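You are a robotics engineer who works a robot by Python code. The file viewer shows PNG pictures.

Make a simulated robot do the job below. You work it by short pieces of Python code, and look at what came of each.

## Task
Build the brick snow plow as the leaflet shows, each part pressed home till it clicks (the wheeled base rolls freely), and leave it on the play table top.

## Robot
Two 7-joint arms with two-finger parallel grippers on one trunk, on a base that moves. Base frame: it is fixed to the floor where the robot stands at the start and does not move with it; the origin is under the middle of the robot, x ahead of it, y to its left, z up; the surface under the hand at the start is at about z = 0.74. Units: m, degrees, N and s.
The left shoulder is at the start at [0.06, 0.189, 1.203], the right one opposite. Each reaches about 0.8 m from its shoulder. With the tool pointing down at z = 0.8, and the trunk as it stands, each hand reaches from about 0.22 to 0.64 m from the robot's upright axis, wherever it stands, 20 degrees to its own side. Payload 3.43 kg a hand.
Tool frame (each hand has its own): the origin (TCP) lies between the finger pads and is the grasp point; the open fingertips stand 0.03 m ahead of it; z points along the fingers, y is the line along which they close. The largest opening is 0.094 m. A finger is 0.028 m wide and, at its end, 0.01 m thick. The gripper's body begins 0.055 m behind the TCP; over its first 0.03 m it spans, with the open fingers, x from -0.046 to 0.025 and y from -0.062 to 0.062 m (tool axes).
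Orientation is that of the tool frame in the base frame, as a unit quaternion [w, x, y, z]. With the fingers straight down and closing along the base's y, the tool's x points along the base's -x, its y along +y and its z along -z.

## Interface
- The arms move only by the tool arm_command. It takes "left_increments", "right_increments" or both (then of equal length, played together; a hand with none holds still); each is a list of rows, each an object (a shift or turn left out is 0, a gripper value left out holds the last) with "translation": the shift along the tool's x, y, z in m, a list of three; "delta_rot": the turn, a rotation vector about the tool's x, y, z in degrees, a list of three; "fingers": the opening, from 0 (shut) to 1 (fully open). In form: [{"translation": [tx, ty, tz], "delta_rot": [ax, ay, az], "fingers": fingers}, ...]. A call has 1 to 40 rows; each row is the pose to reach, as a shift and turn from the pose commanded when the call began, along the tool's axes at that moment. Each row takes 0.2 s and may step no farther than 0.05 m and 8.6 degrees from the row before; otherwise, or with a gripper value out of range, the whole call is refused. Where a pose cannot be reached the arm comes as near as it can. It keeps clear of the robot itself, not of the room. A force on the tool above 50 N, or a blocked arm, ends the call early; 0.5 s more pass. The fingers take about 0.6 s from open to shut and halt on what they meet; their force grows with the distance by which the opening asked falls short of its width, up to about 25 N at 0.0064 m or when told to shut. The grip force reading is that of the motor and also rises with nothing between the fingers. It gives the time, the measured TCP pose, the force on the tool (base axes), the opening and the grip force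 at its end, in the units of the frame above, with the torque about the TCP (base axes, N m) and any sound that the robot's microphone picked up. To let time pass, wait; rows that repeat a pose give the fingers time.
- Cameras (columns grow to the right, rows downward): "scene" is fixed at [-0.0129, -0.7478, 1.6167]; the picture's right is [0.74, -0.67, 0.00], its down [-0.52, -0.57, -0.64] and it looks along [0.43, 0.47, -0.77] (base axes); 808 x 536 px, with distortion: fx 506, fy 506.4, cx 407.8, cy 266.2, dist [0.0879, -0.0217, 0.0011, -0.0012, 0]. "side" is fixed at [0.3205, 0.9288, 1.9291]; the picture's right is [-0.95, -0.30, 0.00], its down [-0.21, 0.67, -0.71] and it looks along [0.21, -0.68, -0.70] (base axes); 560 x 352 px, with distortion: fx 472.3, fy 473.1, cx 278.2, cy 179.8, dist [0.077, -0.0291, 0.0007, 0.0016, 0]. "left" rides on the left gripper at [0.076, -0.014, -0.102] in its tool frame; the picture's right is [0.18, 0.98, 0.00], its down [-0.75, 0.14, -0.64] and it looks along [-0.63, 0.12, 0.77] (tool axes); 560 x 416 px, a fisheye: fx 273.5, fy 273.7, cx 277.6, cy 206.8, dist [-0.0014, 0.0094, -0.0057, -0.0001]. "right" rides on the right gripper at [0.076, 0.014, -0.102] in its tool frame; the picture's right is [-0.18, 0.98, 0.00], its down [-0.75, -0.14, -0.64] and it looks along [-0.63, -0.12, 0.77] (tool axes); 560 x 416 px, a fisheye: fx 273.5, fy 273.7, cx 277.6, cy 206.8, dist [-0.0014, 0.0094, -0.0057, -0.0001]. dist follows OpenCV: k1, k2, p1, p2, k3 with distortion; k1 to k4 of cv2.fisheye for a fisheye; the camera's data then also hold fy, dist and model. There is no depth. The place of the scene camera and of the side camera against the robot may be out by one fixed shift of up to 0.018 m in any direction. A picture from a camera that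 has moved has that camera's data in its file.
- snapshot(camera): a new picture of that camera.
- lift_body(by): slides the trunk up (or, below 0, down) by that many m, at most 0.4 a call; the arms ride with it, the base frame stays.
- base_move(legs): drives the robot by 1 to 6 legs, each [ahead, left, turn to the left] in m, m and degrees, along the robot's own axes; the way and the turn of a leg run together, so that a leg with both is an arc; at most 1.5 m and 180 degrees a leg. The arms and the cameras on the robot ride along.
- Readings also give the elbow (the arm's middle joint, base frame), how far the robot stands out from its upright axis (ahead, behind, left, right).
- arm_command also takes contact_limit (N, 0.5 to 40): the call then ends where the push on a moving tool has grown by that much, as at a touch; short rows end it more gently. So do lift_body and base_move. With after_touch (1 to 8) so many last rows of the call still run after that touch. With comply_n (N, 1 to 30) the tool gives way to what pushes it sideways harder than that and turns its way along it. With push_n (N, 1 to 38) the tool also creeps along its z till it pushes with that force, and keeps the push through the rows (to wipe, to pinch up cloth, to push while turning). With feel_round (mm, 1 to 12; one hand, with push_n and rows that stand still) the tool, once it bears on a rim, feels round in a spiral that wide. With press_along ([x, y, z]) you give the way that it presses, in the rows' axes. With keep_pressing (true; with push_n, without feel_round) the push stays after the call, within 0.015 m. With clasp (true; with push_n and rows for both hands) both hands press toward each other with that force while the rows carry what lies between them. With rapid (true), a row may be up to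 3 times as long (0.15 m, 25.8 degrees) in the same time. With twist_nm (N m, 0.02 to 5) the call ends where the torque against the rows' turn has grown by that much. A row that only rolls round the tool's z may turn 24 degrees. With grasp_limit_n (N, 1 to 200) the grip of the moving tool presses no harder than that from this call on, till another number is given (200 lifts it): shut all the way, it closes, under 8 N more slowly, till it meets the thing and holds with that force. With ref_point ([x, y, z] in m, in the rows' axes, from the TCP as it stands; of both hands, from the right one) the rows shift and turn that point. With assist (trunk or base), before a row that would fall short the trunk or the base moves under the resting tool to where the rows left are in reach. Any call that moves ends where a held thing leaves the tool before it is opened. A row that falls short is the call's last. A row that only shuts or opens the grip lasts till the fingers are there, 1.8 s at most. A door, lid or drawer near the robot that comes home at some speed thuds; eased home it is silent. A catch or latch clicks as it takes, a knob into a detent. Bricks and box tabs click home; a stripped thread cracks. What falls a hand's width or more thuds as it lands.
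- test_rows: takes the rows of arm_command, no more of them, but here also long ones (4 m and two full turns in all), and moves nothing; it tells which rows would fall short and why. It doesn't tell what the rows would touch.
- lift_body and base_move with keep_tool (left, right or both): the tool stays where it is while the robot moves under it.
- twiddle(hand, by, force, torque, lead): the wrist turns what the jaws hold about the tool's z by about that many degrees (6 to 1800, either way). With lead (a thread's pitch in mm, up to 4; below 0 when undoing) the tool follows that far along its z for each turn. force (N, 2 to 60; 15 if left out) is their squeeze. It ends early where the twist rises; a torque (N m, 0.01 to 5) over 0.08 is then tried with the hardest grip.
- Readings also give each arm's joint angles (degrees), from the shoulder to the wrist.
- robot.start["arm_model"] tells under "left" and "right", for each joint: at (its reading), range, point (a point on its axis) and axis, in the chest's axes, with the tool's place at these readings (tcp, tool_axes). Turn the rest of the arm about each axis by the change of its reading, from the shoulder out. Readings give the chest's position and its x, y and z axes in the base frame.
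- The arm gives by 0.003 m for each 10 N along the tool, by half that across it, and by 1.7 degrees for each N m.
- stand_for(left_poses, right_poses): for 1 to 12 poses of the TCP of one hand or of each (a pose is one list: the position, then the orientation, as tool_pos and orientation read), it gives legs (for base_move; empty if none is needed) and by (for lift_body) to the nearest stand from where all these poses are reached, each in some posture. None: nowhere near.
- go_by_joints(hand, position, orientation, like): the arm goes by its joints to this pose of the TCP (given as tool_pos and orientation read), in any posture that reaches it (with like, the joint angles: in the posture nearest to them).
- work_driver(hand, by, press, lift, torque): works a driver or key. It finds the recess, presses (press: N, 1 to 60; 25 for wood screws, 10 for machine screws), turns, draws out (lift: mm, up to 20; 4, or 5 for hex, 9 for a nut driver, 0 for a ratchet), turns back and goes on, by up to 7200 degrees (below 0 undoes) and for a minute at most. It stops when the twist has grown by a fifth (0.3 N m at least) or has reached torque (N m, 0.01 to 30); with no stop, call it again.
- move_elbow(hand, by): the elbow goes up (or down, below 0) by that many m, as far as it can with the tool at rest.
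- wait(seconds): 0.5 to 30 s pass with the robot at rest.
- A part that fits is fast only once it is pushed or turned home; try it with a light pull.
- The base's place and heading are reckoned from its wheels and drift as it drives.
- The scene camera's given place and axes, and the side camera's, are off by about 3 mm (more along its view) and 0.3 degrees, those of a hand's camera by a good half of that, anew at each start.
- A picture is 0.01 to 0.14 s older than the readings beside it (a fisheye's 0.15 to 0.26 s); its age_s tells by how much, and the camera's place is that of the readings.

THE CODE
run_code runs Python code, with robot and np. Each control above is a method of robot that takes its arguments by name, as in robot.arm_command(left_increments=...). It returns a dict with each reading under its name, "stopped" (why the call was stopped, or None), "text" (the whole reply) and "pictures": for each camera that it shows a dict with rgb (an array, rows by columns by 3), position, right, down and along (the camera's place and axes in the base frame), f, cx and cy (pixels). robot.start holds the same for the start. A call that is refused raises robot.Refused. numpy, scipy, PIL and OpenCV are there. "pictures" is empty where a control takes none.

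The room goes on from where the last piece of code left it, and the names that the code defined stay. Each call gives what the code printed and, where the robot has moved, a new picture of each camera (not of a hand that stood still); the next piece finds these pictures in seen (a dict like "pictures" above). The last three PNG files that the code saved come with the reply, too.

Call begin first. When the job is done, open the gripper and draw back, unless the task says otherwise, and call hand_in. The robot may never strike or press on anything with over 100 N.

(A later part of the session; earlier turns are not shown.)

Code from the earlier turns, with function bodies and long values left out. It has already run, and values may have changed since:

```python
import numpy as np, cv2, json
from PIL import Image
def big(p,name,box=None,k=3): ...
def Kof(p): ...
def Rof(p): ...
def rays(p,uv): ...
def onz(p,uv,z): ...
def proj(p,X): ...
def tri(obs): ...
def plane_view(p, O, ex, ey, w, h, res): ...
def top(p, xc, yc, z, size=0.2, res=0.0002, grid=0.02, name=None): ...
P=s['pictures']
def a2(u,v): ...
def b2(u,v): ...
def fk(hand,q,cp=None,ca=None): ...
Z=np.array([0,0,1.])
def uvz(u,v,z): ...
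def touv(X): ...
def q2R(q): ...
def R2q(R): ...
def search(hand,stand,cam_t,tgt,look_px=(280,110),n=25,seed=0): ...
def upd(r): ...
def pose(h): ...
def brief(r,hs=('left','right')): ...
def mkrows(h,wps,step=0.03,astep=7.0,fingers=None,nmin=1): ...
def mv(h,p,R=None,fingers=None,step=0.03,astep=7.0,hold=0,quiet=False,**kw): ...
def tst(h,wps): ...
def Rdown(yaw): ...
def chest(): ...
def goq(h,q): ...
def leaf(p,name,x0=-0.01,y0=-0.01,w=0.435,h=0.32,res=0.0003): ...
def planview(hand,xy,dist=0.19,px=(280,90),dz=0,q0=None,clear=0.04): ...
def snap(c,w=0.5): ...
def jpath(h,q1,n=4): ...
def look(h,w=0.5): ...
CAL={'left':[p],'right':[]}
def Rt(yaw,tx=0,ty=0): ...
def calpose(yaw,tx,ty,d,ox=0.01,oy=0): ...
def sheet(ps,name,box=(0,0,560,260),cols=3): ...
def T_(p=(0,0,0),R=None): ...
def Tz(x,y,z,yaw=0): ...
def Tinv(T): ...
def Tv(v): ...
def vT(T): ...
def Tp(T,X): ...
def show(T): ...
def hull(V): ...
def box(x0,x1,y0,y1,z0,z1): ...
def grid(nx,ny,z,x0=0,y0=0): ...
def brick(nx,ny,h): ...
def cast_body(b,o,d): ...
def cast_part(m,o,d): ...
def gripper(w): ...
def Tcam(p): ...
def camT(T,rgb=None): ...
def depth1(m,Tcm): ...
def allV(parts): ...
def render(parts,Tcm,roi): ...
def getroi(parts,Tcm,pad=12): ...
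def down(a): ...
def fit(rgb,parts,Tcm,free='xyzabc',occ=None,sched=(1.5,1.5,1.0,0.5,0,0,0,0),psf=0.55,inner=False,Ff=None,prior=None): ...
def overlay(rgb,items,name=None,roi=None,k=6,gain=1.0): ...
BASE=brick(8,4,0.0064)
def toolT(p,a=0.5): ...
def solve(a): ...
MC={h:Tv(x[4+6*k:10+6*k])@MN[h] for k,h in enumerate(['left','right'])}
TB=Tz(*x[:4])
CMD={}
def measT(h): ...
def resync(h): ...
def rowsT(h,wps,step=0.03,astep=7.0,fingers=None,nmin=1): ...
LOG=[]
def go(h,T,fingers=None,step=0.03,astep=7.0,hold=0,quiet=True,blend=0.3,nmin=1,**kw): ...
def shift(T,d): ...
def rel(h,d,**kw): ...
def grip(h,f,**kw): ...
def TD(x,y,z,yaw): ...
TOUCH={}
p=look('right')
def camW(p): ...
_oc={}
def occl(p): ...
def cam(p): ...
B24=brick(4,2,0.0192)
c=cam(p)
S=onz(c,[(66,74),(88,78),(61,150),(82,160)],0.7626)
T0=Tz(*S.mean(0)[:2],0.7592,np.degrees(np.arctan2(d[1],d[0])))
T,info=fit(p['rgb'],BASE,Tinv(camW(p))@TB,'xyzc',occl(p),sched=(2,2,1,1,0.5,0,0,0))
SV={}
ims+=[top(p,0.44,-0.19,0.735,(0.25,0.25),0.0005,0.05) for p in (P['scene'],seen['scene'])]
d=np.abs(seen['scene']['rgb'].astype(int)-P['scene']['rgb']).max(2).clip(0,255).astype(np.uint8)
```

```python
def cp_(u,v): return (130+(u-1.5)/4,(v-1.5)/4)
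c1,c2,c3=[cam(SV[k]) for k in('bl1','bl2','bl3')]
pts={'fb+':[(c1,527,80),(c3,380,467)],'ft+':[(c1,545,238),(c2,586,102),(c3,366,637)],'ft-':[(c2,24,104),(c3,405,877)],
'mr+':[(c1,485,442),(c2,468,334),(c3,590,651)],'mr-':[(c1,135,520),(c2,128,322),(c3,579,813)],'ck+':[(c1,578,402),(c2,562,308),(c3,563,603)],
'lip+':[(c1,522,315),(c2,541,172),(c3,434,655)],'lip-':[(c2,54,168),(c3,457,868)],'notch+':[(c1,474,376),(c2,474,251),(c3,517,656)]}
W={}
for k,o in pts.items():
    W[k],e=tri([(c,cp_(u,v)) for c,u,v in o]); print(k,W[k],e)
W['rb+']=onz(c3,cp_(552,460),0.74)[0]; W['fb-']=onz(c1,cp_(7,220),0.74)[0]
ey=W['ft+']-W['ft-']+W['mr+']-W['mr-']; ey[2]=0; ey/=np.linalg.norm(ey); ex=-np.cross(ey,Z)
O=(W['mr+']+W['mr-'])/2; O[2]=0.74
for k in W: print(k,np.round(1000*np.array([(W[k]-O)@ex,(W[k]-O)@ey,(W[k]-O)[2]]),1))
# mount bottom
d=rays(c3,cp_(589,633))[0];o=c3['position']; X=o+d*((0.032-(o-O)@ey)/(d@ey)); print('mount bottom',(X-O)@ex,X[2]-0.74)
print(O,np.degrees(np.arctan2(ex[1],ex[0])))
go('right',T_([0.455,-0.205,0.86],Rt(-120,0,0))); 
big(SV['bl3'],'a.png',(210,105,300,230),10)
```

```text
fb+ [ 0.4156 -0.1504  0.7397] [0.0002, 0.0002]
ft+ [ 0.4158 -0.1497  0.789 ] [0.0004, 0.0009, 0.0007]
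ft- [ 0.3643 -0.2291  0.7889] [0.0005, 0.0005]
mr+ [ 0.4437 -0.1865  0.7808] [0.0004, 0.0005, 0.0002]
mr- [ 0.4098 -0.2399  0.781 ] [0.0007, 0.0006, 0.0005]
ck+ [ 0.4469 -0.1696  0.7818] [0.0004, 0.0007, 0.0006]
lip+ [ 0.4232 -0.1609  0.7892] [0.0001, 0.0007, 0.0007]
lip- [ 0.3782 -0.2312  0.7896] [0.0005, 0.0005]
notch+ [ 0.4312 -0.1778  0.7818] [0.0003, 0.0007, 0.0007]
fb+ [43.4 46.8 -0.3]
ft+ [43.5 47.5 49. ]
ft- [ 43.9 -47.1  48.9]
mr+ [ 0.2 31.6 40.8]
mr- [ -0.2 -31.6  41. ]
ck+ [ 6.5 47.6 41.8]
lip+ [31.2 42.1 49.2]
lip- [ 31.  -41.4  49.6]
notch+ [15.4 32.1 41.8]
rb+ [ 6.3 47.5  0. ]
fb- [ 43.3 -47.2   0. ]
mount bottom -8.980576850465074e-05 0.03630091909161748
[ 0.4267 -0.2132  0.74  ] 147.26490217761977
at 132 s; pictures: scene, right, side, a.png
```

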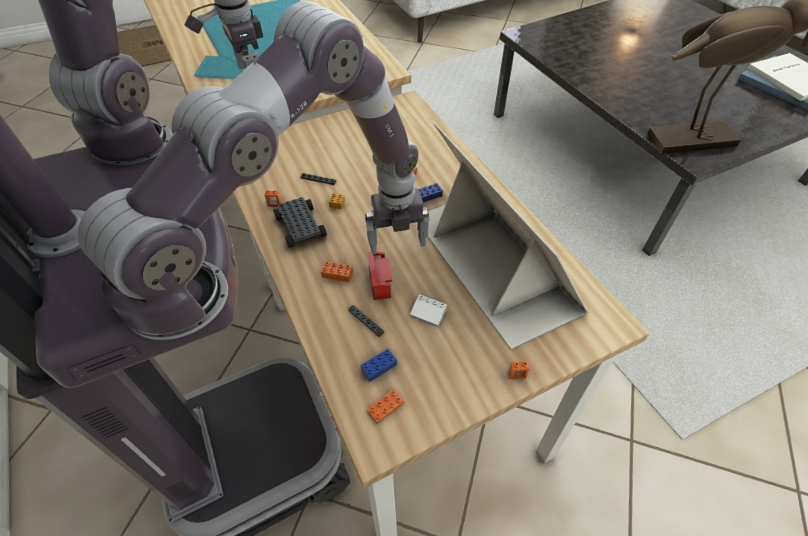

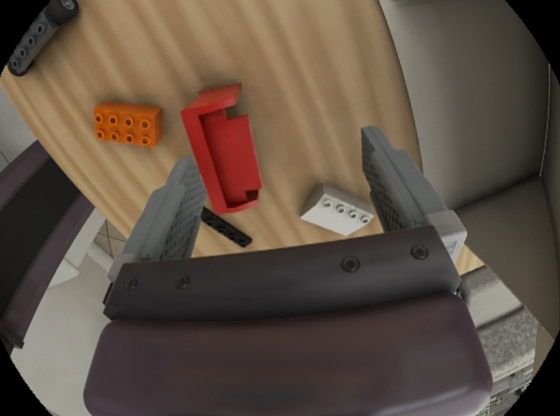

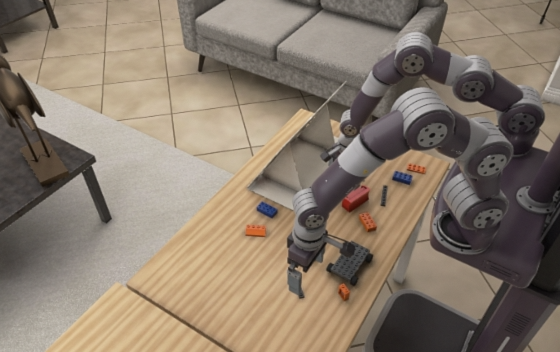

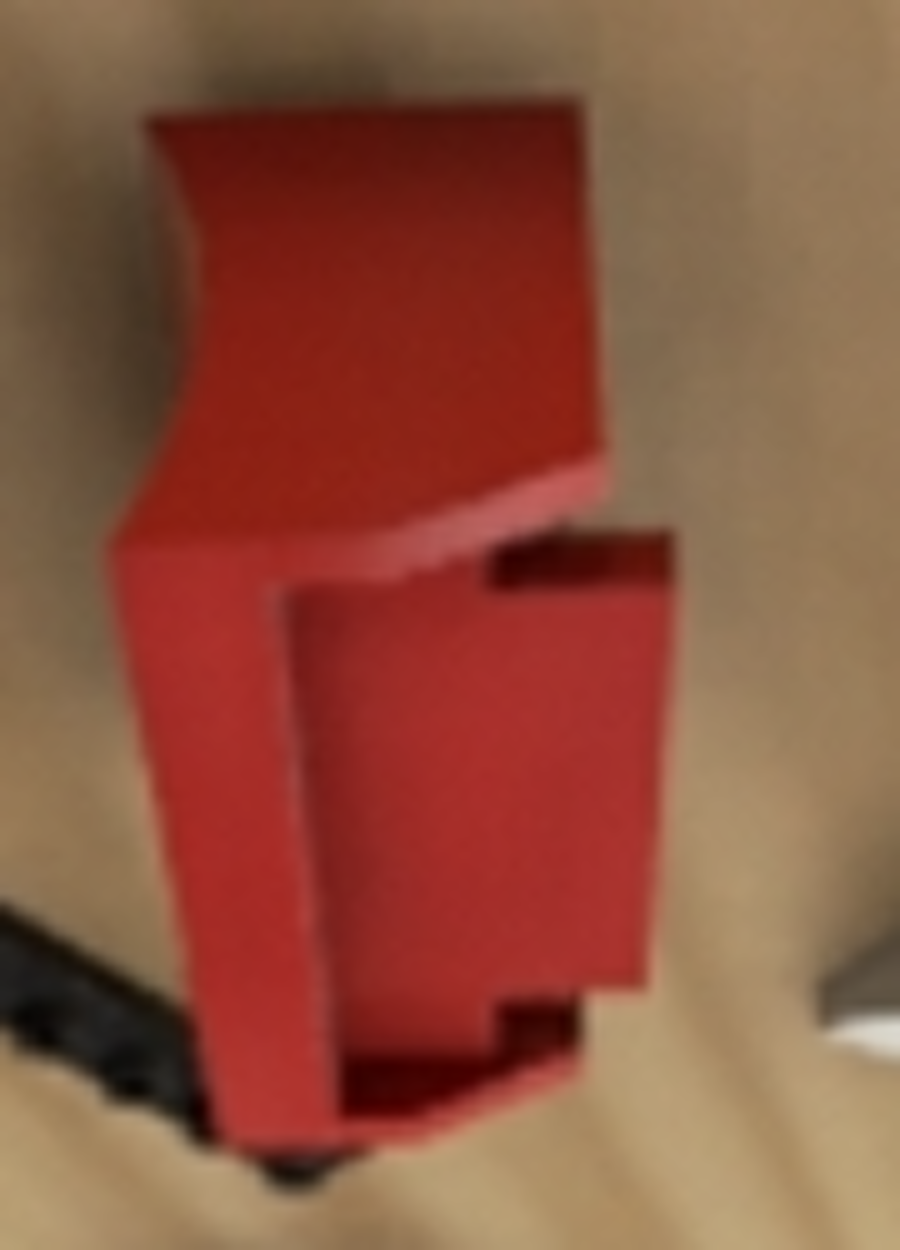

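```python
PL=brick(6,1,0.0064)
VF=TB@Tz(0,0,0,180)   # vehicle frame: base top centre, x to the front
print(show(VF))
def locate(p,m,Tw,free='xyzc',sched=(2,2,1.5,1,0.5,0,0,0),name=None,**kw):
    C=camW(p); T,info=fit(p['rgb'],m,Tinv(C)@Tw,free,occl(p),sched=sched,**kw)
    if name: overlay(p['rgb'],[(m,T,(0,255,0))],name,gain=1.3)
    W=C@T; print('  fit q',info['q'],show(W),'| moved',(np.linalg.norm((W-Tw)[:3,3])*1000).round(1)); return W
def G_(x,y,depth,yaw=0):
    # tool pose in the part's frame: fingertips 'depth' under the part's z=0; yaw 0: camera on the part's -x side
    return T_((x,y,0.03-depth),Rdown(yaw))
go('right',[TD(0.40,-0.23,0.88,-100),TD(0.313,-0.25,0.83,-86)],fingers=0.45)
p=look('right')
top(cam(p),0.313,-0.26,0.7464,(0.1,0.16),0.00015,0.02,'a.png')
Wp=locate(p,PL,Tz(0.3125,-0.26,0.7464,-86),name='b.png')
```

```text
mm [371.92  58.81 772.  ] yaw -106.70 pitch 0.00 roll 0.00
  fit q 0.656 mm [ 316.22 -260.86  745.95] yaw -85.90 pitch -0.00 roll 0.00 | moved 3.8
at 134 s; pictures: scene, right, side, a.png, b.png
```

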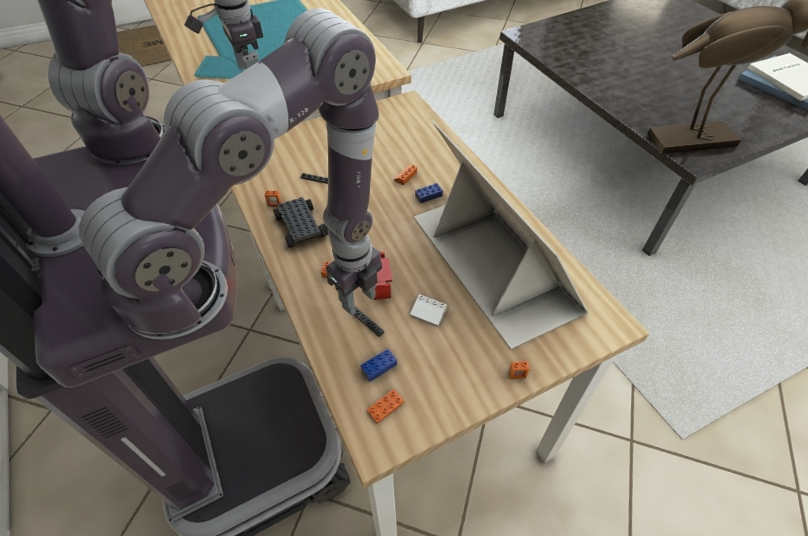

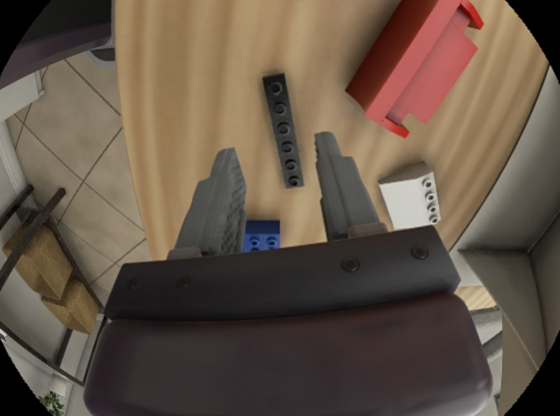

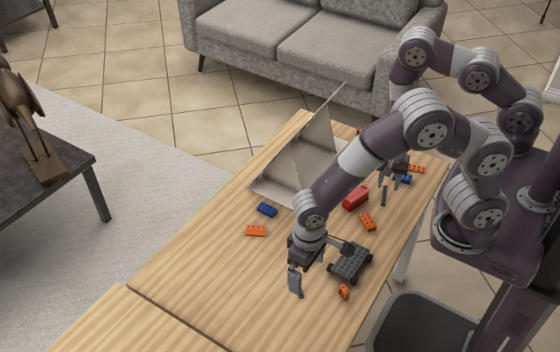

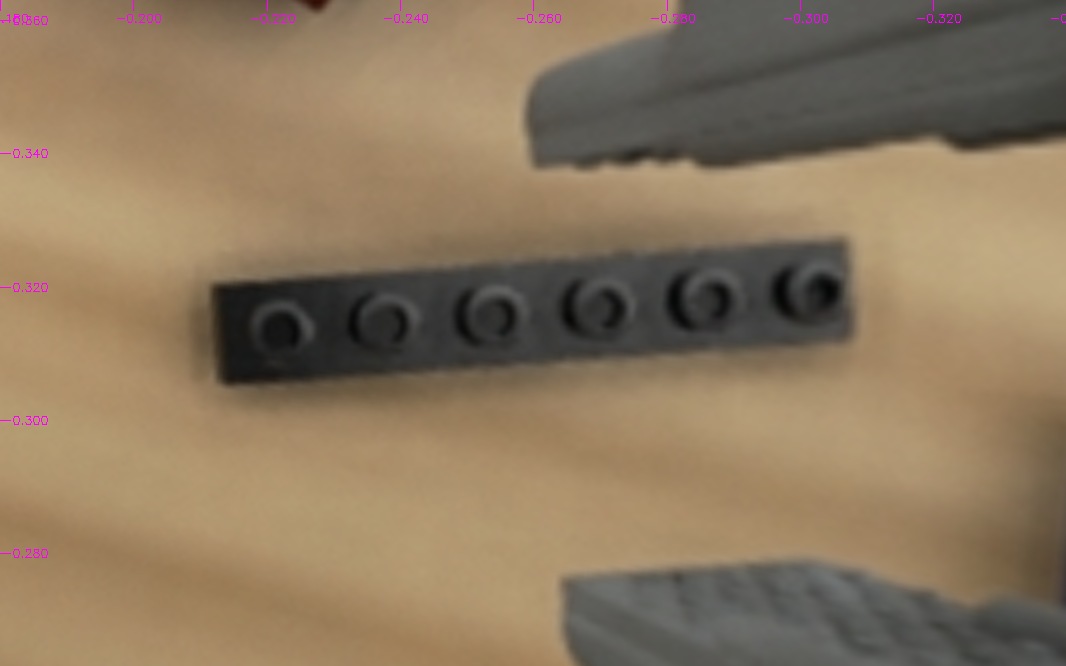

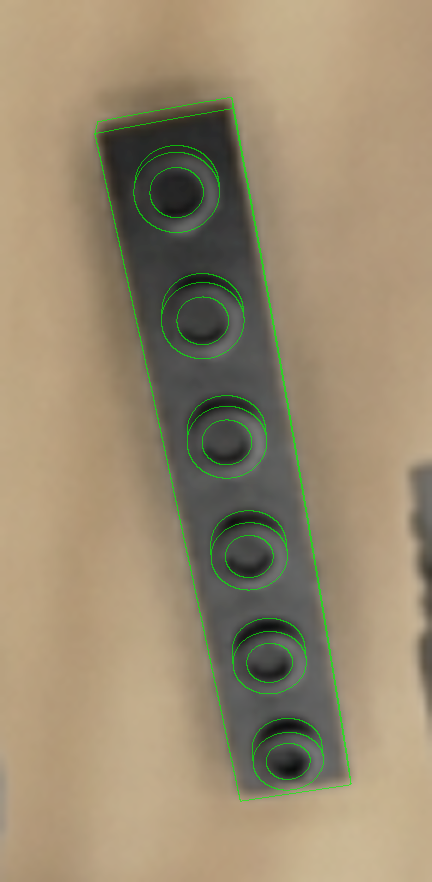

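```python
def corr(p,Tgt,**kw):
    h=p['hand']; D=Tinv(toolT(p))@Tgt; v=vT(D); print('  corr (tool) mm',(v[:3]*1000).round(2),'deg',np.degrees(v[3:]).round(2))
    kw.setdefault('blend',0); kw.setdefault('step',0.01); return go(h,CMD[h]@D,**kw)
G=G_(-0.012,0,0.0028)
go('right',shift(Wp@G,[0,0,0.012]),fingers=0.35,step=0.015)
p=look('right'); Wp=locate(p,PL,Wp,sched=(1,0.5,0,0))
corr(p,Wp@G)
p=look('right'); Wp=locate(p,PL,Wp,sched=(1,0.5,0,0),name='a.png')
print(show(Tinv(Wp@G)@toolT(p)),show(toolT(p)))
```

```text
fit q 0.658 mm [ 317.14 -261.37  744.67] yaw -86.02 pitch 0.00 roll 0.00 | moved 1.7
  corr (tool) mm [ 0.35  2.11 12.3 ] deg [-0.12  0.02  0.07]
  fit q 0.578 mm [ 317.02 -261.71  745.45] yaw -86.06 pitch 0.00 roll 0.00 | moved 0.9
mm [-1.03  0.13  1.06] yaw -0.06 pitch -0.03 roll 0.16 mm [ 316.4  -250.76  771.6 ] yaw 94.00 pitch 0.03 roll -179.84
at 137 s; pictures: scene, right, side, a.png
```

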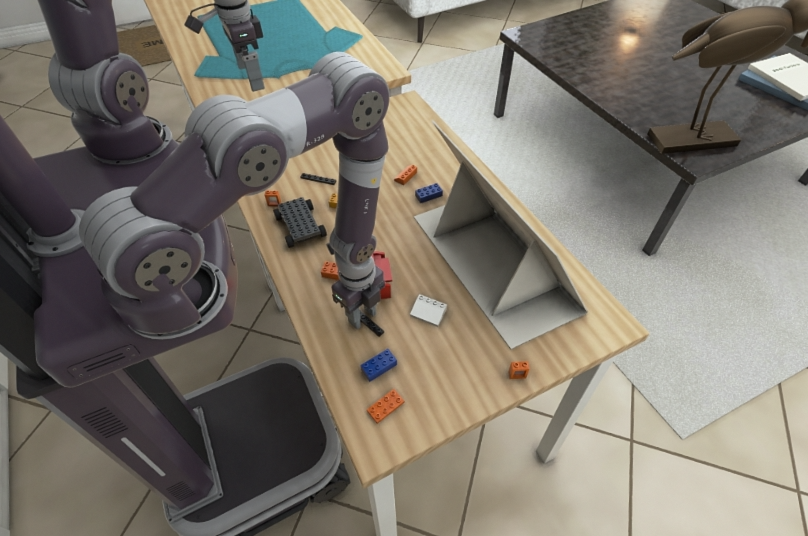

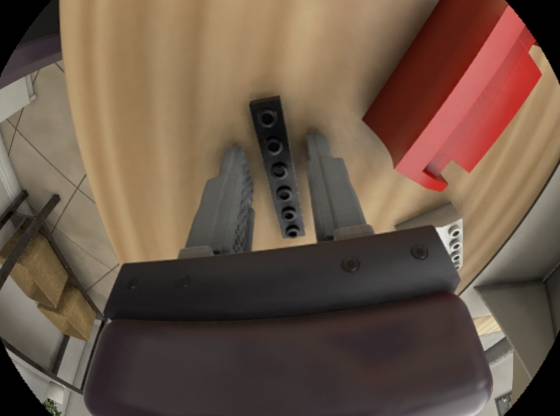

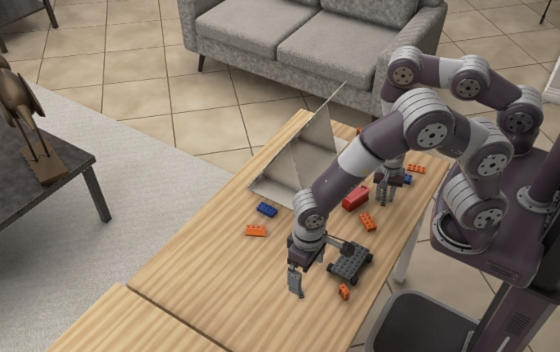

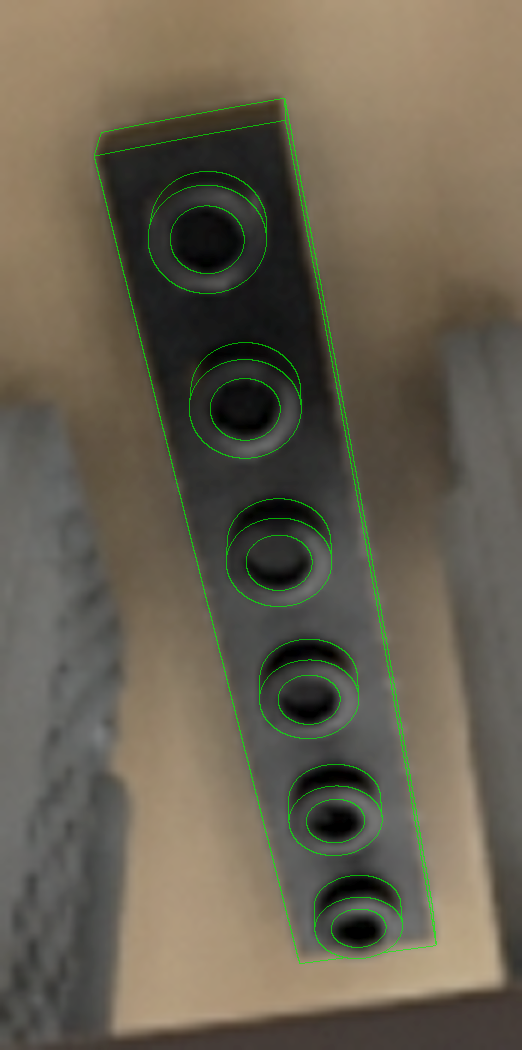

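```python
def lin(rgb,g): return (255*(rgb/255.)**g).astype(np.float32)+ (rgb.max(2,keepdims=True)>3)*4.0
C=camW(p)
for g in (1,1.6,2.2):
  for GAP in (0.0001,0.0002,0.0003,0.0004):
    m=brick(6,1,0.0064); T,info=fit(lin(p['rgb'],g),m,Tinv(C)@Wp,'xyzc',occl(p),sched=(0.5,0,0,0)); print(g,GAP,info['q'],round(info['res'],5),show(C@T))
GAP=0.0001
q=TOUCH['right']; Cq=camW(q); Wo=Tz(0.350,-0.119,0.7593,-53.97)
for g in (1,2.2):
  for SH,SRO,SRI,GAP in [(0.0034,0.0048,0.003,0.0001),(0.0034,0.0048,0.003,0.00025),(0.0036,0.0048,0.003,0.0002),(0.0032,0.0048,0.003,0.0002),(0.0034,0.0048,0.003,0.0002),(0.0038,0.0048,0.003,0.0002),(0.0034,0.0047,0.003,0.0002),(0.0034,0.0048,0.0032,0.0002),(0.0034,0.0048,0.0028,0.0002)]:
    SHOLE=SH; m=brick(4,2,0.0192); T,info=fit(lin(q['rgb'],g),m,Tinv(Cq)@Wo,'xyzc',occl(q),sched=(0.5,0,0,0)); print(g,SH,SRO,SRI,GAP,info['q'],show(Cq@T))
SH,SRO,SRI,GAP=0.0034,0.0048,0.003,0.0001; SHOLE=SH
```

```text
1 0.0001 0.613 0.02362 mm [ 317.04 -261.64  745.62] yaw -86.05 pitch -0.00 roll -0.00
1 0.0002 0.629 0.02322 mm [ 317.03 -261.53  745.78] yaw -86.05 pitch -0.00 roll -0.00
1 0.0003 0.638 0.02306 mm [ 317.01 -261.41  745.97] yaw -86.05 pitch -0.00 roll -0.00
1 0.0004 0.64 0.02309 mm [ 316.98 -261.31  746.1 ] yaw -86.03 pitch -0.00 roll -0.00
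1.6 0.0001 0.507 0.01498 mm [ 317.02 -261.71  745.42] yaw -86.05 pitch -0.00 roll -0.00
1.6 0.0002 0.525 0.01476 mm [ 317.01 -261.49  745.79] yaw -86.05 pitch -0.00 roll -0.00
1.6 0.0003 0.534 0.01467 mm [ 316.98 -261.31  746.08] yaw -86.05 pitch 0.00 roll -0.00
1.6 0.0004 0.534 0.01473 mm [ 316.95 -261.14  746.36] yaw -86.04 pitch -0.00 roll -0.00
2.2 0.0001 0.435 0.00972 mm [ 316.97 -261.7   745.3 ] yaw -86.08 pitch -0.00 roll -0.00
2.2 0.0002 0.444 0.00971 mm [ 316.97 -261.43  745.82] yaw -86.09 pitch -0.00 roll -0.00
2.2 0.0003 0.448 0.00971 mm [ 316.95 -261.2   746.22] yaw -86.08 pitch -0.00 roll -0.00
2.2 0.0004 0.44 0.0098 mm [ 316.93 -260.96  746.68] yaw -86.08 pitch -0.00 roll -0.00
1 0.0034 0.0048 0.003 0.0001 0.786 mm [ 350.02 -119.38  759.19] yaw -53.82 pitch 0.00 roll 0.00
1 0.0034 0.0048 0.003 0.00025 0.781 mm [ 350.05 -119.19  759.37] yaw -53.83 pitch 0.00 roll 0.00
1 0.0036 0.0048 0.003 0.0002 0.805 mm [ 350.01 -119.37  759.02] yaw -53.81 pitch 0.00 roll 0.00
1 0.0032 0.0048 0.003 0.0002 0.753 mm [ 350.07 -119.09  759.64] yaw -53.87 pitch 0.00 roll 0.00
1 0.0034 0.0048 0.003 0.0002 0.784 mm [ 350.04 -119.25  759.32] yaw -53.82 pitch 0.00 roll 0.00
1 0.0038 0.0048 0.003 0.0002 0.82 mm [ 349.99 -119.45  758.75] yaw -53.80 pitch 0.00 roll 0.00
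1 0.0034 0.0047 0.003 0.0002 0.784 mm [ 350.04 -119.24  759.31] yaw -53.84 pitch 0.00 roll 0.00
1 0.0034 0.0048 0.0032 0.0002 0.72 mm [ 350.03 -119.19  759.24] yaw -53.86 pitch 0.00 roll 0.00
1 0.0034 0.0048 0.0028 0.0002 0.79 mm [ 350.06 -119.19  759.41] yaw -53.86 pitch 0.00 roll 0.00
2.2 0.0034 0.0048 0.003 0.0001 0.778 mm [ 350.06 -119.33  759.33] yaw -53.84 pitch 0.00 roll 0.00
2.2 0.0034 0.0048 0.003 0.00025 0.768 mm [ 350.08 -119.19  759.47] yaw -53.84 pitch 0.00 roll 0.00
2.2 0.0036 0.0048 0.003 0.0002 0.79 mm [ 350.06 -119.31  759.16] yaw -53.84 pitch 0.00 roll 0.00
2.2 0.0032 0.0048 0.003 0.0002 0.746 mm [ 350.09 -119.11  759.71] yaw -53.87 pitch 0.00 roll 0.00
2.2 0.0034 0.0048 0.003 0.0002 0.773 mm [ 350.07 -119.23  759.43] yaw -53.84 pitch 0.00 roll 0.00
2.2 0.0038 0.0048 0.003 0.0002 0.804 mm [ 350.04 -119.37  758.92] yaw -53.83 pitch 0.00 roll 0.00
2.2 0.0034 0.0047 0.003 0.0002 0.775 mm [ 350.08 -119.22  759.42] yaw -53.84 pitch 0.00 roll 0.00
2.2 0.0034 0.0048 0.0032 0.0002 0.733 mm [ 350.07 -119.18  759.41] yaw -53.86 pitch 0.00 roll 0.00
2.2 0.0034 0.0048 0.0028 0.0002 0.745 mm [ 350.12 -119.06  759.56] yaw -53.88 pitch 0.00 roll 0.00
at 137 s; pictures: none, as the robot has not moved
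```

```python
tests=[(TOUCH['right'],(4,2,0.0192),Tinv(Cq)@Wo),(CAL['right'][5],(8,4,0.0064),CAL['right'][5]['Tcm']),(p,(6,1,0.0064),Tinv(C)@Wp)]
def ev(**k):
    g=globals(); old={a:g[a] for a in k}; g.update(k); out=[]
    for q,dims,T in tests:
        T,info=fit(q['rgb'],brick(*dims),T,'xyzc',occl(q),sched=(0,0,0)); out.append((info['q'],round((camW(q)@T)[2,3]*1000,2)))
    print(k,out); g.update(old)
GAP=0.0002;SRI=0.0029
for sh in (0.0036,0.004,0.0044,0.0048): ev(SH=sh,SHOLE=sh)
SH=SHOLE=0.004
for v in (0.0045,0.0047,0.0049): ev(SRO=v)
for v in (0.0027,0.0028,0.003): ev(SRI=v)
for v in (0.002,0.003,0.006): ev(SHOLE=v)
for v in (0.0001,0.0003,0.0004): ev(GAP=v)
```

```text
{'SH': 0.0036, 'SHOLE': 0.0036} [(0.814, np.float64(759.08)), (0.834, np.float64(772.33)), (0.61, np.float64(745.63))]
{'SH': 0.004, 'SHOLE': 0.004} [(0.839, np.float64(758.54)), (0.834, np.float64(772.01)), (0.614, np.float64(745.32))]
{'SH': 0.0044, 'SHOLE': 0.0044} [(0.841, np.float64(758.04)), (0.82, np.float64(771.66)), (0.607, np.float64(744.98))]
{'SH': 0.0048, 'SHOLE': 0.0048} [(0.818, np.float64(757.56)), (0.789, np.float64(771.31)), (0.588, np.float64(744.64))]
{'SRO': 0.0045} [(0.814, np.float64(758.61)), (0.829, np.float64(771.89)), (0.611, np.float64(745.27))]
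{'SRO': 0.0047} [(0.837, np.float64(758.54)), (0.839, np.float64(771.97)), (0.618, np.float64(745.31))]
{'SRO': 0.0049} [(0.833, np.float64(758.52)), (0.826, np.float64(772.05)), (0.603, np.float64(745.31))]
{'SRI': 0.0027} [(0.814, np.float64(758.66)), (0.832, np.float64(771.97)), (0.603, np.float64(745.41))]
{'SRI': 0.0028} [(0.832, np.float64(758.6)), (0.836, np.float64(772.0)), (0.609, np.float64(745.35))]
{'SRI': 0.003} [(0.831, np.float64(758.51)), (0.828, np.float64(772.03)), (0.61, np.float64(745.24))]
{'SHOLE': 0.002} [(0.831, np.float64(758.53)), (0.815, np.float64(771.94)), (0.599, np.float64(745.2))]
{'SHOLE': 0.003} [(0.837, np.float64(758.51)), (0.831, np.float64(771.95)), (0.612, np.float64(745.22))]
{'SHOLE': 0.006} [(0.836, np.float64(758.57)), (0.814, np.float64(772.04)), (0.601, np.float64(745.38))]
{'GAP': 0.0001} [(0.837, np.float64(758.43)), (0.835, np.float64(771.99)), (0.597, np.float64(745.09))]
{'GAP': 0.0003} [(0.838, np.float64(758.65)), (0.834, np.float64(772.03)), (0.621, np.float64(745.53))]
{'GAP': 0.0004} [(0.835, np.float64(758.76)), (0.832, np.float64(772.05)), (0.623, np.float64(745.71))]
at 137 s; pictures: none, as the robot has not moved
```

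```python
SH=SHOLE=0.004; SRO=0.0047; SRI=0.00285; GAP=0.00025
PL=brick(6,1,0.0064); BASE=brick(8,4,0.0064); B24=brick(4,2,0.0192); B22=brick(2,2,0.0192); P24=brick(4,2,0.0064)
for h in MC: MC[h][2,3]-=0.0006
_oc.clear(); VF[2,3]=0.7726
p=look('right'); Wp=locate(p,PL,Wp,sched=(1,0.5,0,0))
G=G_(-0.012,0,0.0025)
corr(p,Wp@G)
p=look('right'); Wp=locate(p,PL,Wp,sched=(1,0.5,0,0)); print(show(Tinv(Wp@G)@toolT(p)),show(toolT(p)))
r=grip('right',0,quiet=False)
r=rel('right',[0,0,0.03],step=0.01,quiet=False)
p=look('right')
def inhand(p,m,H0,free='xyzabc',name=None,sched=(1.5,1,0.5,0,0,0),**kw):
    M=MC[p['hand']]; T,info=fit(p['rgb'],m,Tinv(M)@H0,free,occl(p),sched=sched,**kw)
    if name: overlay(p['rgb'],[(m,T,(0,255,0))],name,gain=1.3)
    H=M@T; print('  inhand q',info['q'],'change (part axes):',show(Tinv(H0)@H)); return H
H=inhand(p,PL,Tinv(G),'xyzbc',name='a.png')
```

```text
fit q 0.638 mm [ 316.93 -261.48  746.01] yaw -86.03 pitch -0.00 roll -0.00 | moved 0.6
  corr (tool) mm [ 1.27 -0.23 -1.91] deg [-0.15  0.03  0.02]
  fit q 0.635 mm [ 316.82 -261.1   746.67] yaw -85.98 pitch -0.00 roll -0.00 | moved 0.8
mm [-0.26  0.34 -0.41] yaw -0.03 pitch 0.23 roll -0.11 mm [ 316.34 -249.37  774.58] yaw 94.05 pitch -0.23 roll 179.89
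t 139.5 stopped None
  right [0.3161, -0.2485, 0.7753] [-0.001, 0.682, 0.732, 0.002] F [-0.3, 1.5, 3.2] T [-0.03, 0.05, 0.0] w 0.0146 g 25.1
  > right joints allow a turn about the tool's z of: [80.0, -250.0]
t 140.7 stopped None
  right [0.3164, -0.2487, 0.8044] [-0.001, 0.682, 0.732, 0.003] F [0.0, 0.0, 0.1] T [-0.03, -0.02, 0.0] w 0.0145 g 25.4
  > right joints allow a turn about the tool's z of: [80.0, -360.0]
  inhand q 0.578 change (part axes): mm [ 0.35  0.   -0.78] yaw 0.02 pitch -0.87 roll 0.00
at 141 s; pictures: scene, right, side, a.png
```

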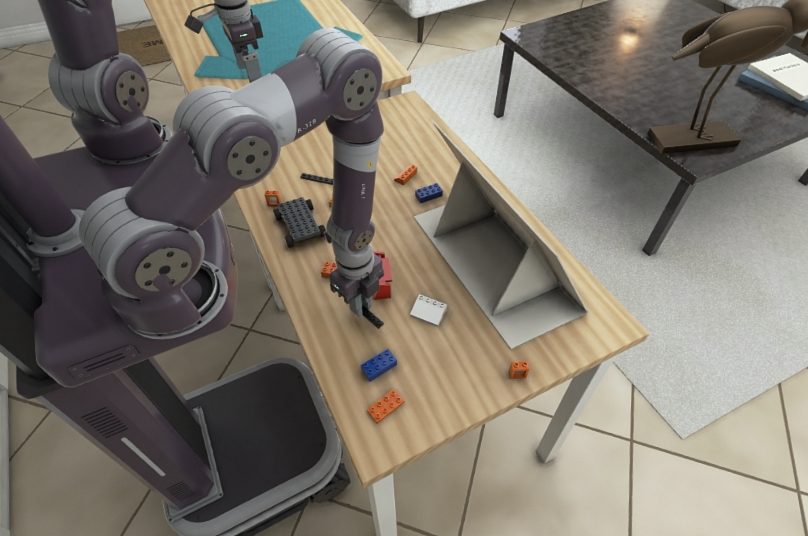

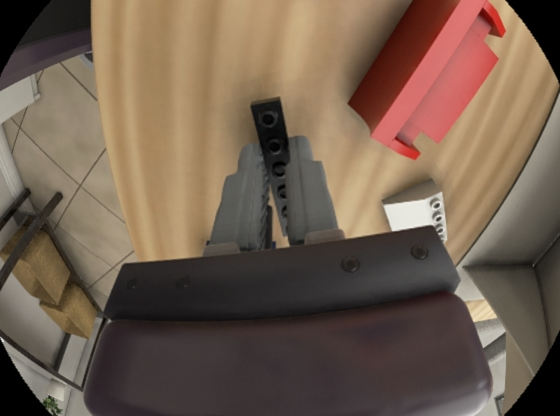

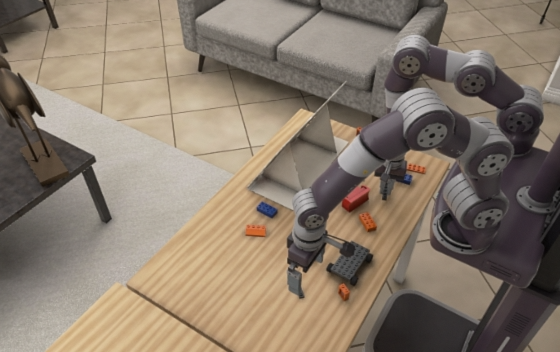

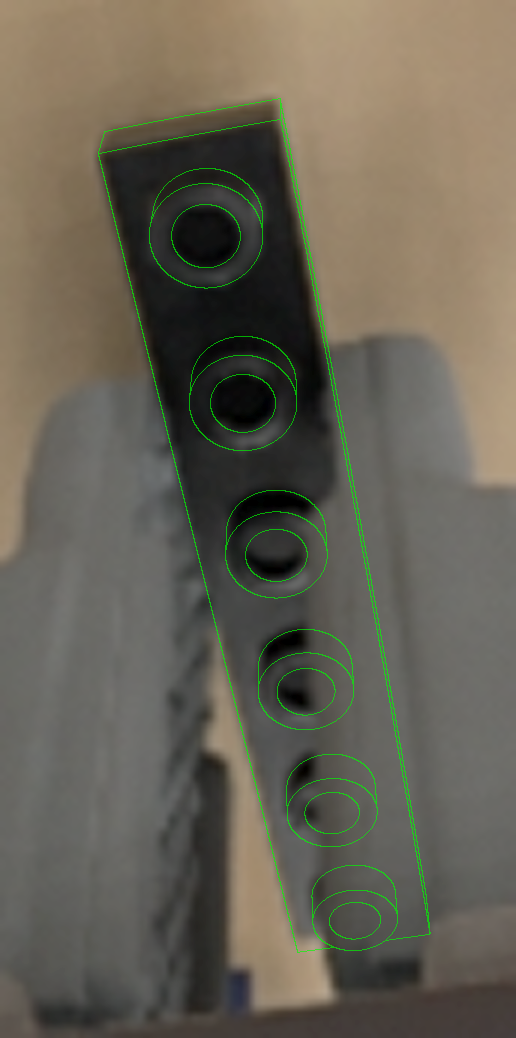

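```python
PLACED=[(BASE,np.eye(4))]
def occ_with(p,m,H):
    return np.minimum(occl(p),depth1(m,Tinv(MC[p['hand']])@H))
def locV(p,held=None,free='xyzc',parts=None,sched=(1.5,1,0.5,0,0),name=None):
    global VF
    parts=parts or PLACED; C=camW(p); oc=occl(p) if held is None else occ_with(p,*held)
    T,info=fit(p['rgb'],parts,Tinv(C)@VF,free,oc,sched=sched)
    W=C@T; print('  vehicle q',info['q'],show(W),'| change',show(Tinv(VF)@W))
    if name: overlay(p['rgb'],[(parts,T,(0,255,0))]+([] if held is None else [(held[0],Tinv(MC[p['hand']])@held[1],(255,0,255))]),name,gain=1.3,k=5)
    if free=='xyzc': VF=W
    return W
TG=Tz(0.048,-0.024,0.0064)
H=inhand(p,PL,Tinv(G),'xyzc')
go('right',[shift(CMD['right'],[0,0,0.06]),shift(VF@TG@Tinv(H),[0,0,0.05])],step=0.02)
go('right',shift(VF@TG@Tinv(H),[0,0,0.014]),step=0.01)
p=look('right'); H=inhand(p,PL,H,'xyzc'); inhand(p,PL,H,'xyzbc'); locV(p,(PL,H),name='a.png')
print('part rel. target',show(Tinv(VF@TG)@toolT(p)@H))
```

```text
inhand q 0.595 change (part axes): mm [ 0.02  0.05 -0.4 ] yaw -0.09 pitch 0.00 roll 0.00
  inhand q 0.318 change (part axes): mm [ 2.9  -0.43 -3.46] yaw 0.43 pitch 0.00 roll -0.00
  inhand q 0.305 change (part axes): mm [-0.63  0.16  1.15] yaw -0.09 pitch 0.88 roll -0.00
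  vehicle q 0.708 mm [370.93  58.31 771.84] yaw -106.81 pitch 0.00 roll 0.00 | change mm [ 0.77 -0.81 -0.76] yaw -0.11 pitch 0.00 roll -0.00
part rel. target mm [ 3.9  -0.35 10.32] yaw 0.71 pitch 0.21 roll 0.04
at 147 s; pictures: scene, right, side, a.png
```

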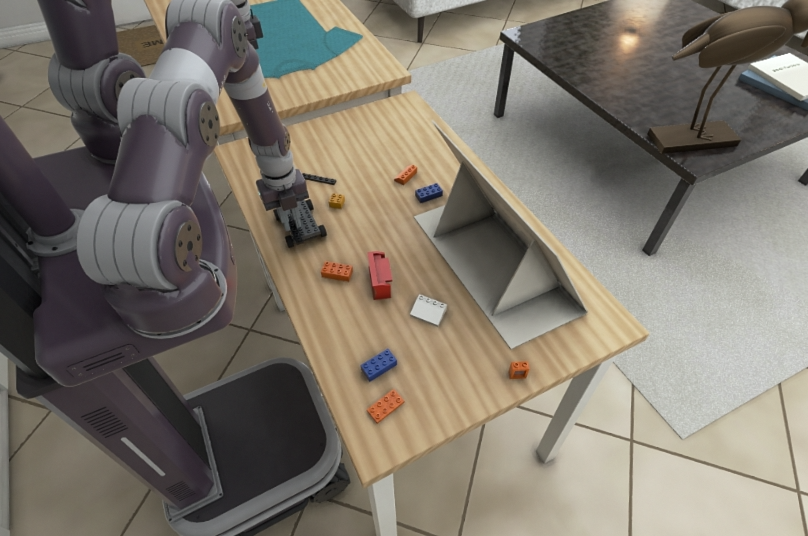

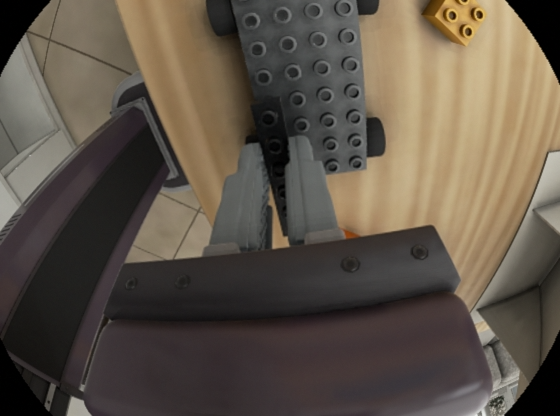

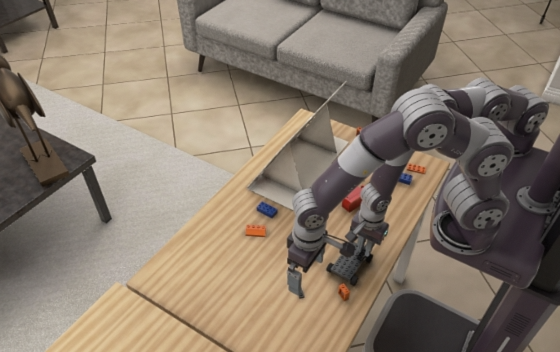

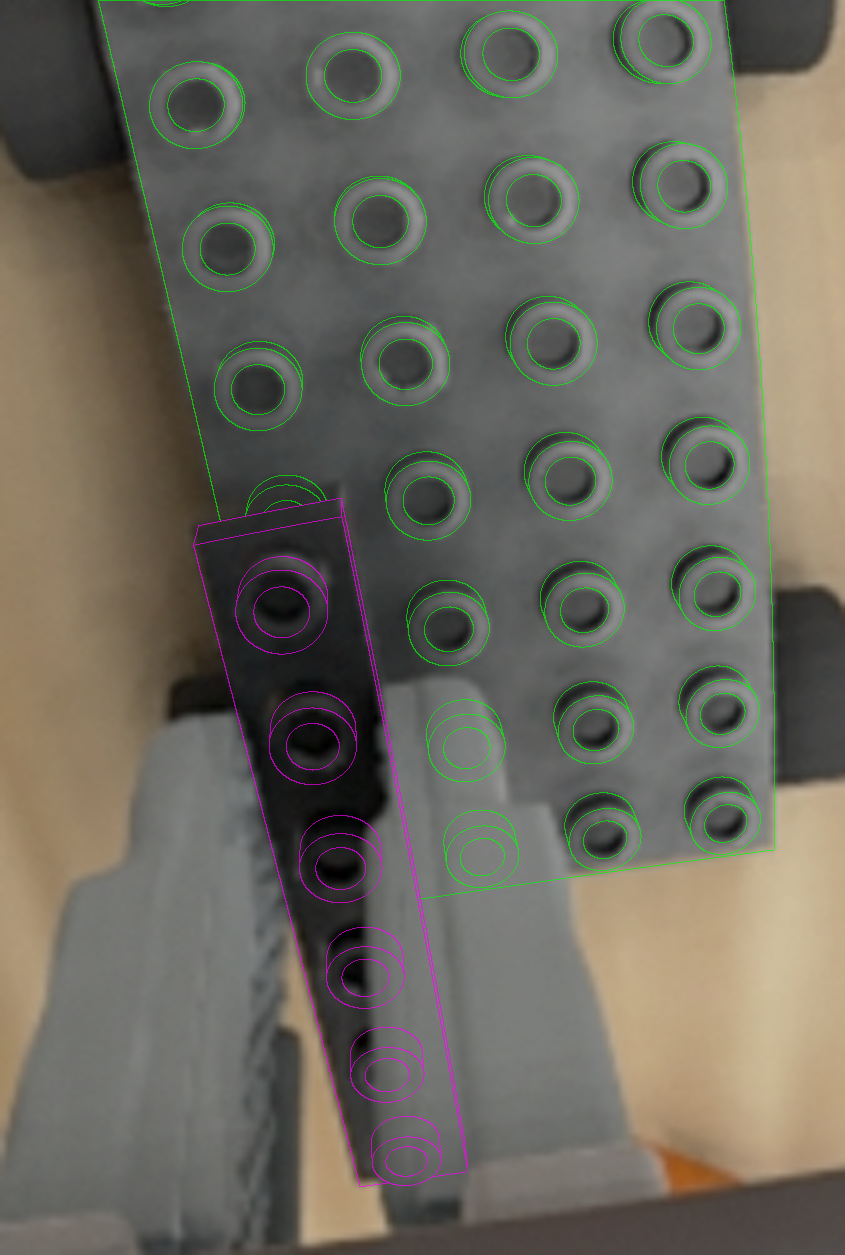

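```python
H=Tinv(G)@Tz(0.00002,0.00005,-0.0004,-0.09)
print('part rel. target',show(Tinv(VF@TG)@toolT(p)@H))
a=overlay(p['rgb'],[(PL,Tinv(MC['right'])@H,(255,0,255))],None,roi=(235,85,315,245),gain=2.0,k=7)
b=(255*(cv2.resize(p['rgb'][85:245,235:315],None,fx=7,fy=7,interpolation=cv2.INTER_CUBIC)/255.)**0.5).astype(np.uint8)
Image.fromarray(np.hstack([a,b])).save('a.png')
inhand(p,PL,H,'xyc',sched=(0,0,0),inner=True);
```

```text
part rel. target mm [ 1.01  0.06 13.79] yaw 0.27 pitch 0.21 roll 0.04
  inhand q 0.118 change (part axes): mm [-0.2   0.09 -0.  ] yaw 0.22 pitch 0.00 roll -0.00
at 147 s; pictures: a.png
```

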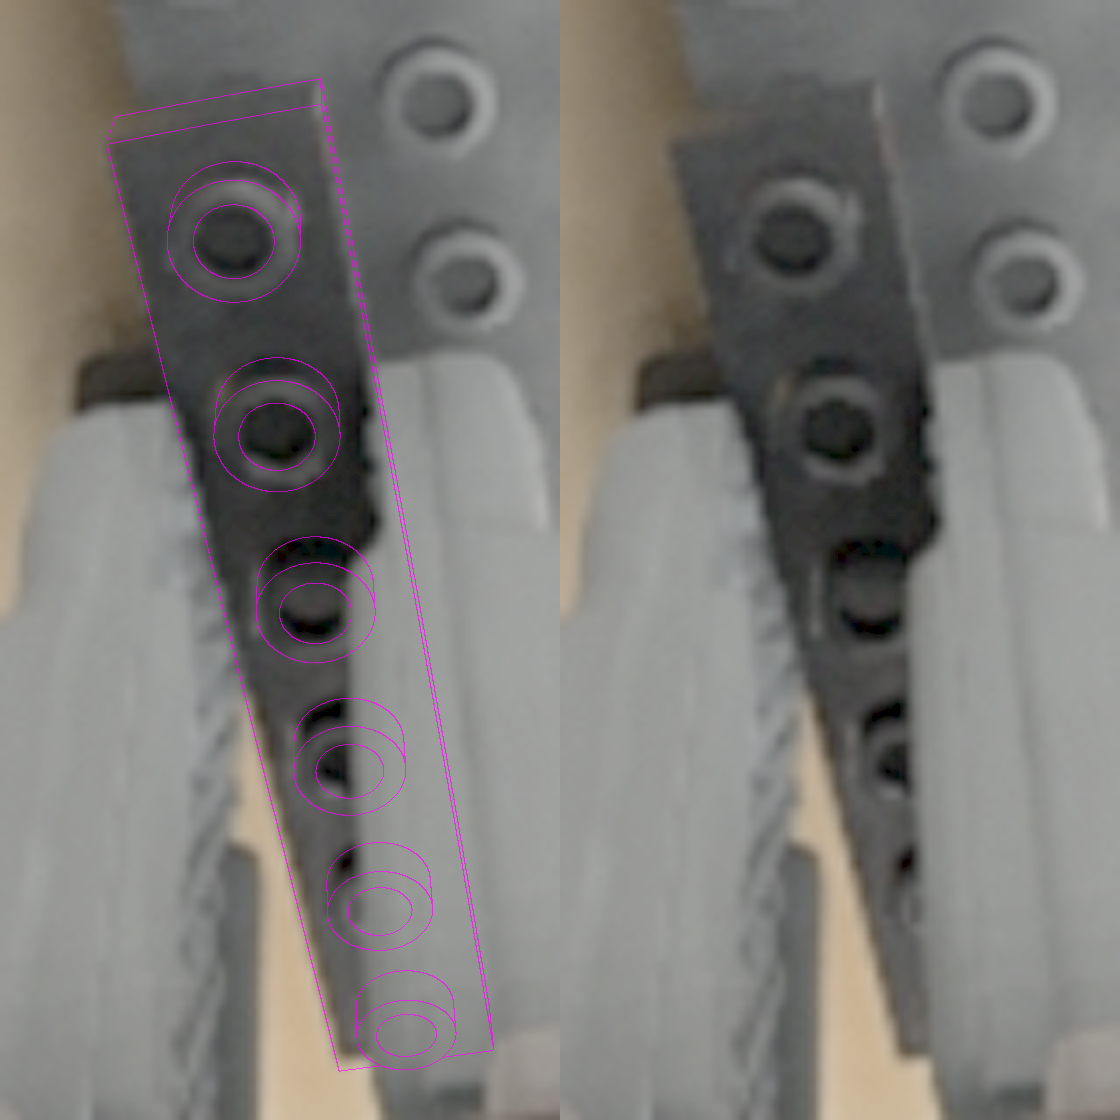

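```python
def status(p,m,H,TG,name=None,parts=None):
    locV(p,(m,H),name=name,sched=(1,0.5,0,0),parts=parts); E=Tinv(VF@TG)@toolT(p)@H; print('  part rel. target',show(E)); return E
def align(h,m,H,TG,dz,n=3,tol=0.00025,p=None):
    for i in range(n+1):
        if p is None: p=look(h)
        E=status(p,m,H,TG); v=vT(E)
        if i==n or (np.abs(v[:2]).max()<tol and abs(v[2]-dz)<0.001 and abs(np.degrees(v[5]))<0.25): return p
        corr(p,shift(VF@TG@Tinv(H),[0,0,dz])); p=None
p=align('right',PL,H,TG,0.006,p=p)
def pushstep(h,d,n=1,hold=3):
    for i in range(n):
        r=rel(h,[0,0,-d],hold=hold,step=0.001); print(r[h+'_tool_pos'],'F',r[h+'_contact_force'],'T',r[h+'_wrist_torque'],'w',r[h+'_gripper_width'])
    return r
pushstep('right',0.001,4)
p=look('right'); status(p,PL,H,TG,'a.png');
```

```text
vehicle q 0.719 mm [370.92  58.3  771.79] yaw -106.81 pitch 0.00 roll -0.00 | change mm [ 0.02 -0.01 -0.05] yaw 0.00 pitch 0.00 roll -0.00
  part rel. target mm [ 0.99  0.07 13.84] yaw 0.27 pitch 0.21 roll 0.04
  corr (tool) mm [1.07 0.01 7.88] deg [ 0.04 -0.21  0.27]
  vehicle q 0.723 mm [371.1   59.25 772.  ] yaw -106.85 pitch -0.00 roll 0.00 | change mm [-0.96 -0.11  0.21] yaw -0.04 pitch 0.00 roll 0.00
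  part rel. target mm [ 0.61 -0.15  5.84] yaw -0.24 pitch 0.24 roll -0.03
  corr (tool) mm [ 0.72  0.08 -0.11] deg [-0.03 -0.24 -0.24]
  vehicle q 0.722 mm [371.6   58.72 772.46] yaw -106.78 pitch 0.00 roll 0.00 | change mm [0.36 0.63 0.46] yaw 0.07 pitch 0.00 roll -0.00
  part rel. target mm [-0.82  0.1   7.28] yaw -0.19 pitch -0.51 roll 0.11
  corr (tool) mm [-1.06 -0.09  1.18] deg [ 0.11  0.51 -0.19]
  vehicle q 0.726 mm [371.57  57.72 771.92] yaw -106.82 pitch 0.00 roll 0.00 | change mm [ 0.96  0.26 -0.54] yaw -0.04 pitch 0.00 roll 0.00
  part rel. target mm [0.1  0.4  5.31] yaw 0.28 pitch 0.11 roll -0.14
[0.3368, 0.0315, 0.8117] F [-0.1, 0.8, 0.1] T [0.02, 0.03, 0.01] w 0.0145
[0.3392, 0.0324, 0.8103] F [0.3, 0.6, 0.5] T [0.02, -0.01, 0.01] w 0.0145
[0.3373, 0.0299, 0.81] F [1.8, -0.6, 2.2] T [0.0, -0.08, 0.0] w 0.0145
[0.3375, 0.03, 0.8096] F [-0.9, 0.2, 4.4] T [-0.03, -0.04, -0.01] w 0.0145
  vehicle q 0.721 mm [370.76  57.95 772.11] yaw -106.62 pitch -0.00 roll -0.00 | change mm [ 0.02 -0.83  0.19] yaw 0.20 pitch -0.00 roll -0.00
  part rel. target mm [-0.16  0.03  3.65] yaw 0.07 pitch 0.12 roll -0.15
at 155 s; pictures: scene, right, side, a.png
```

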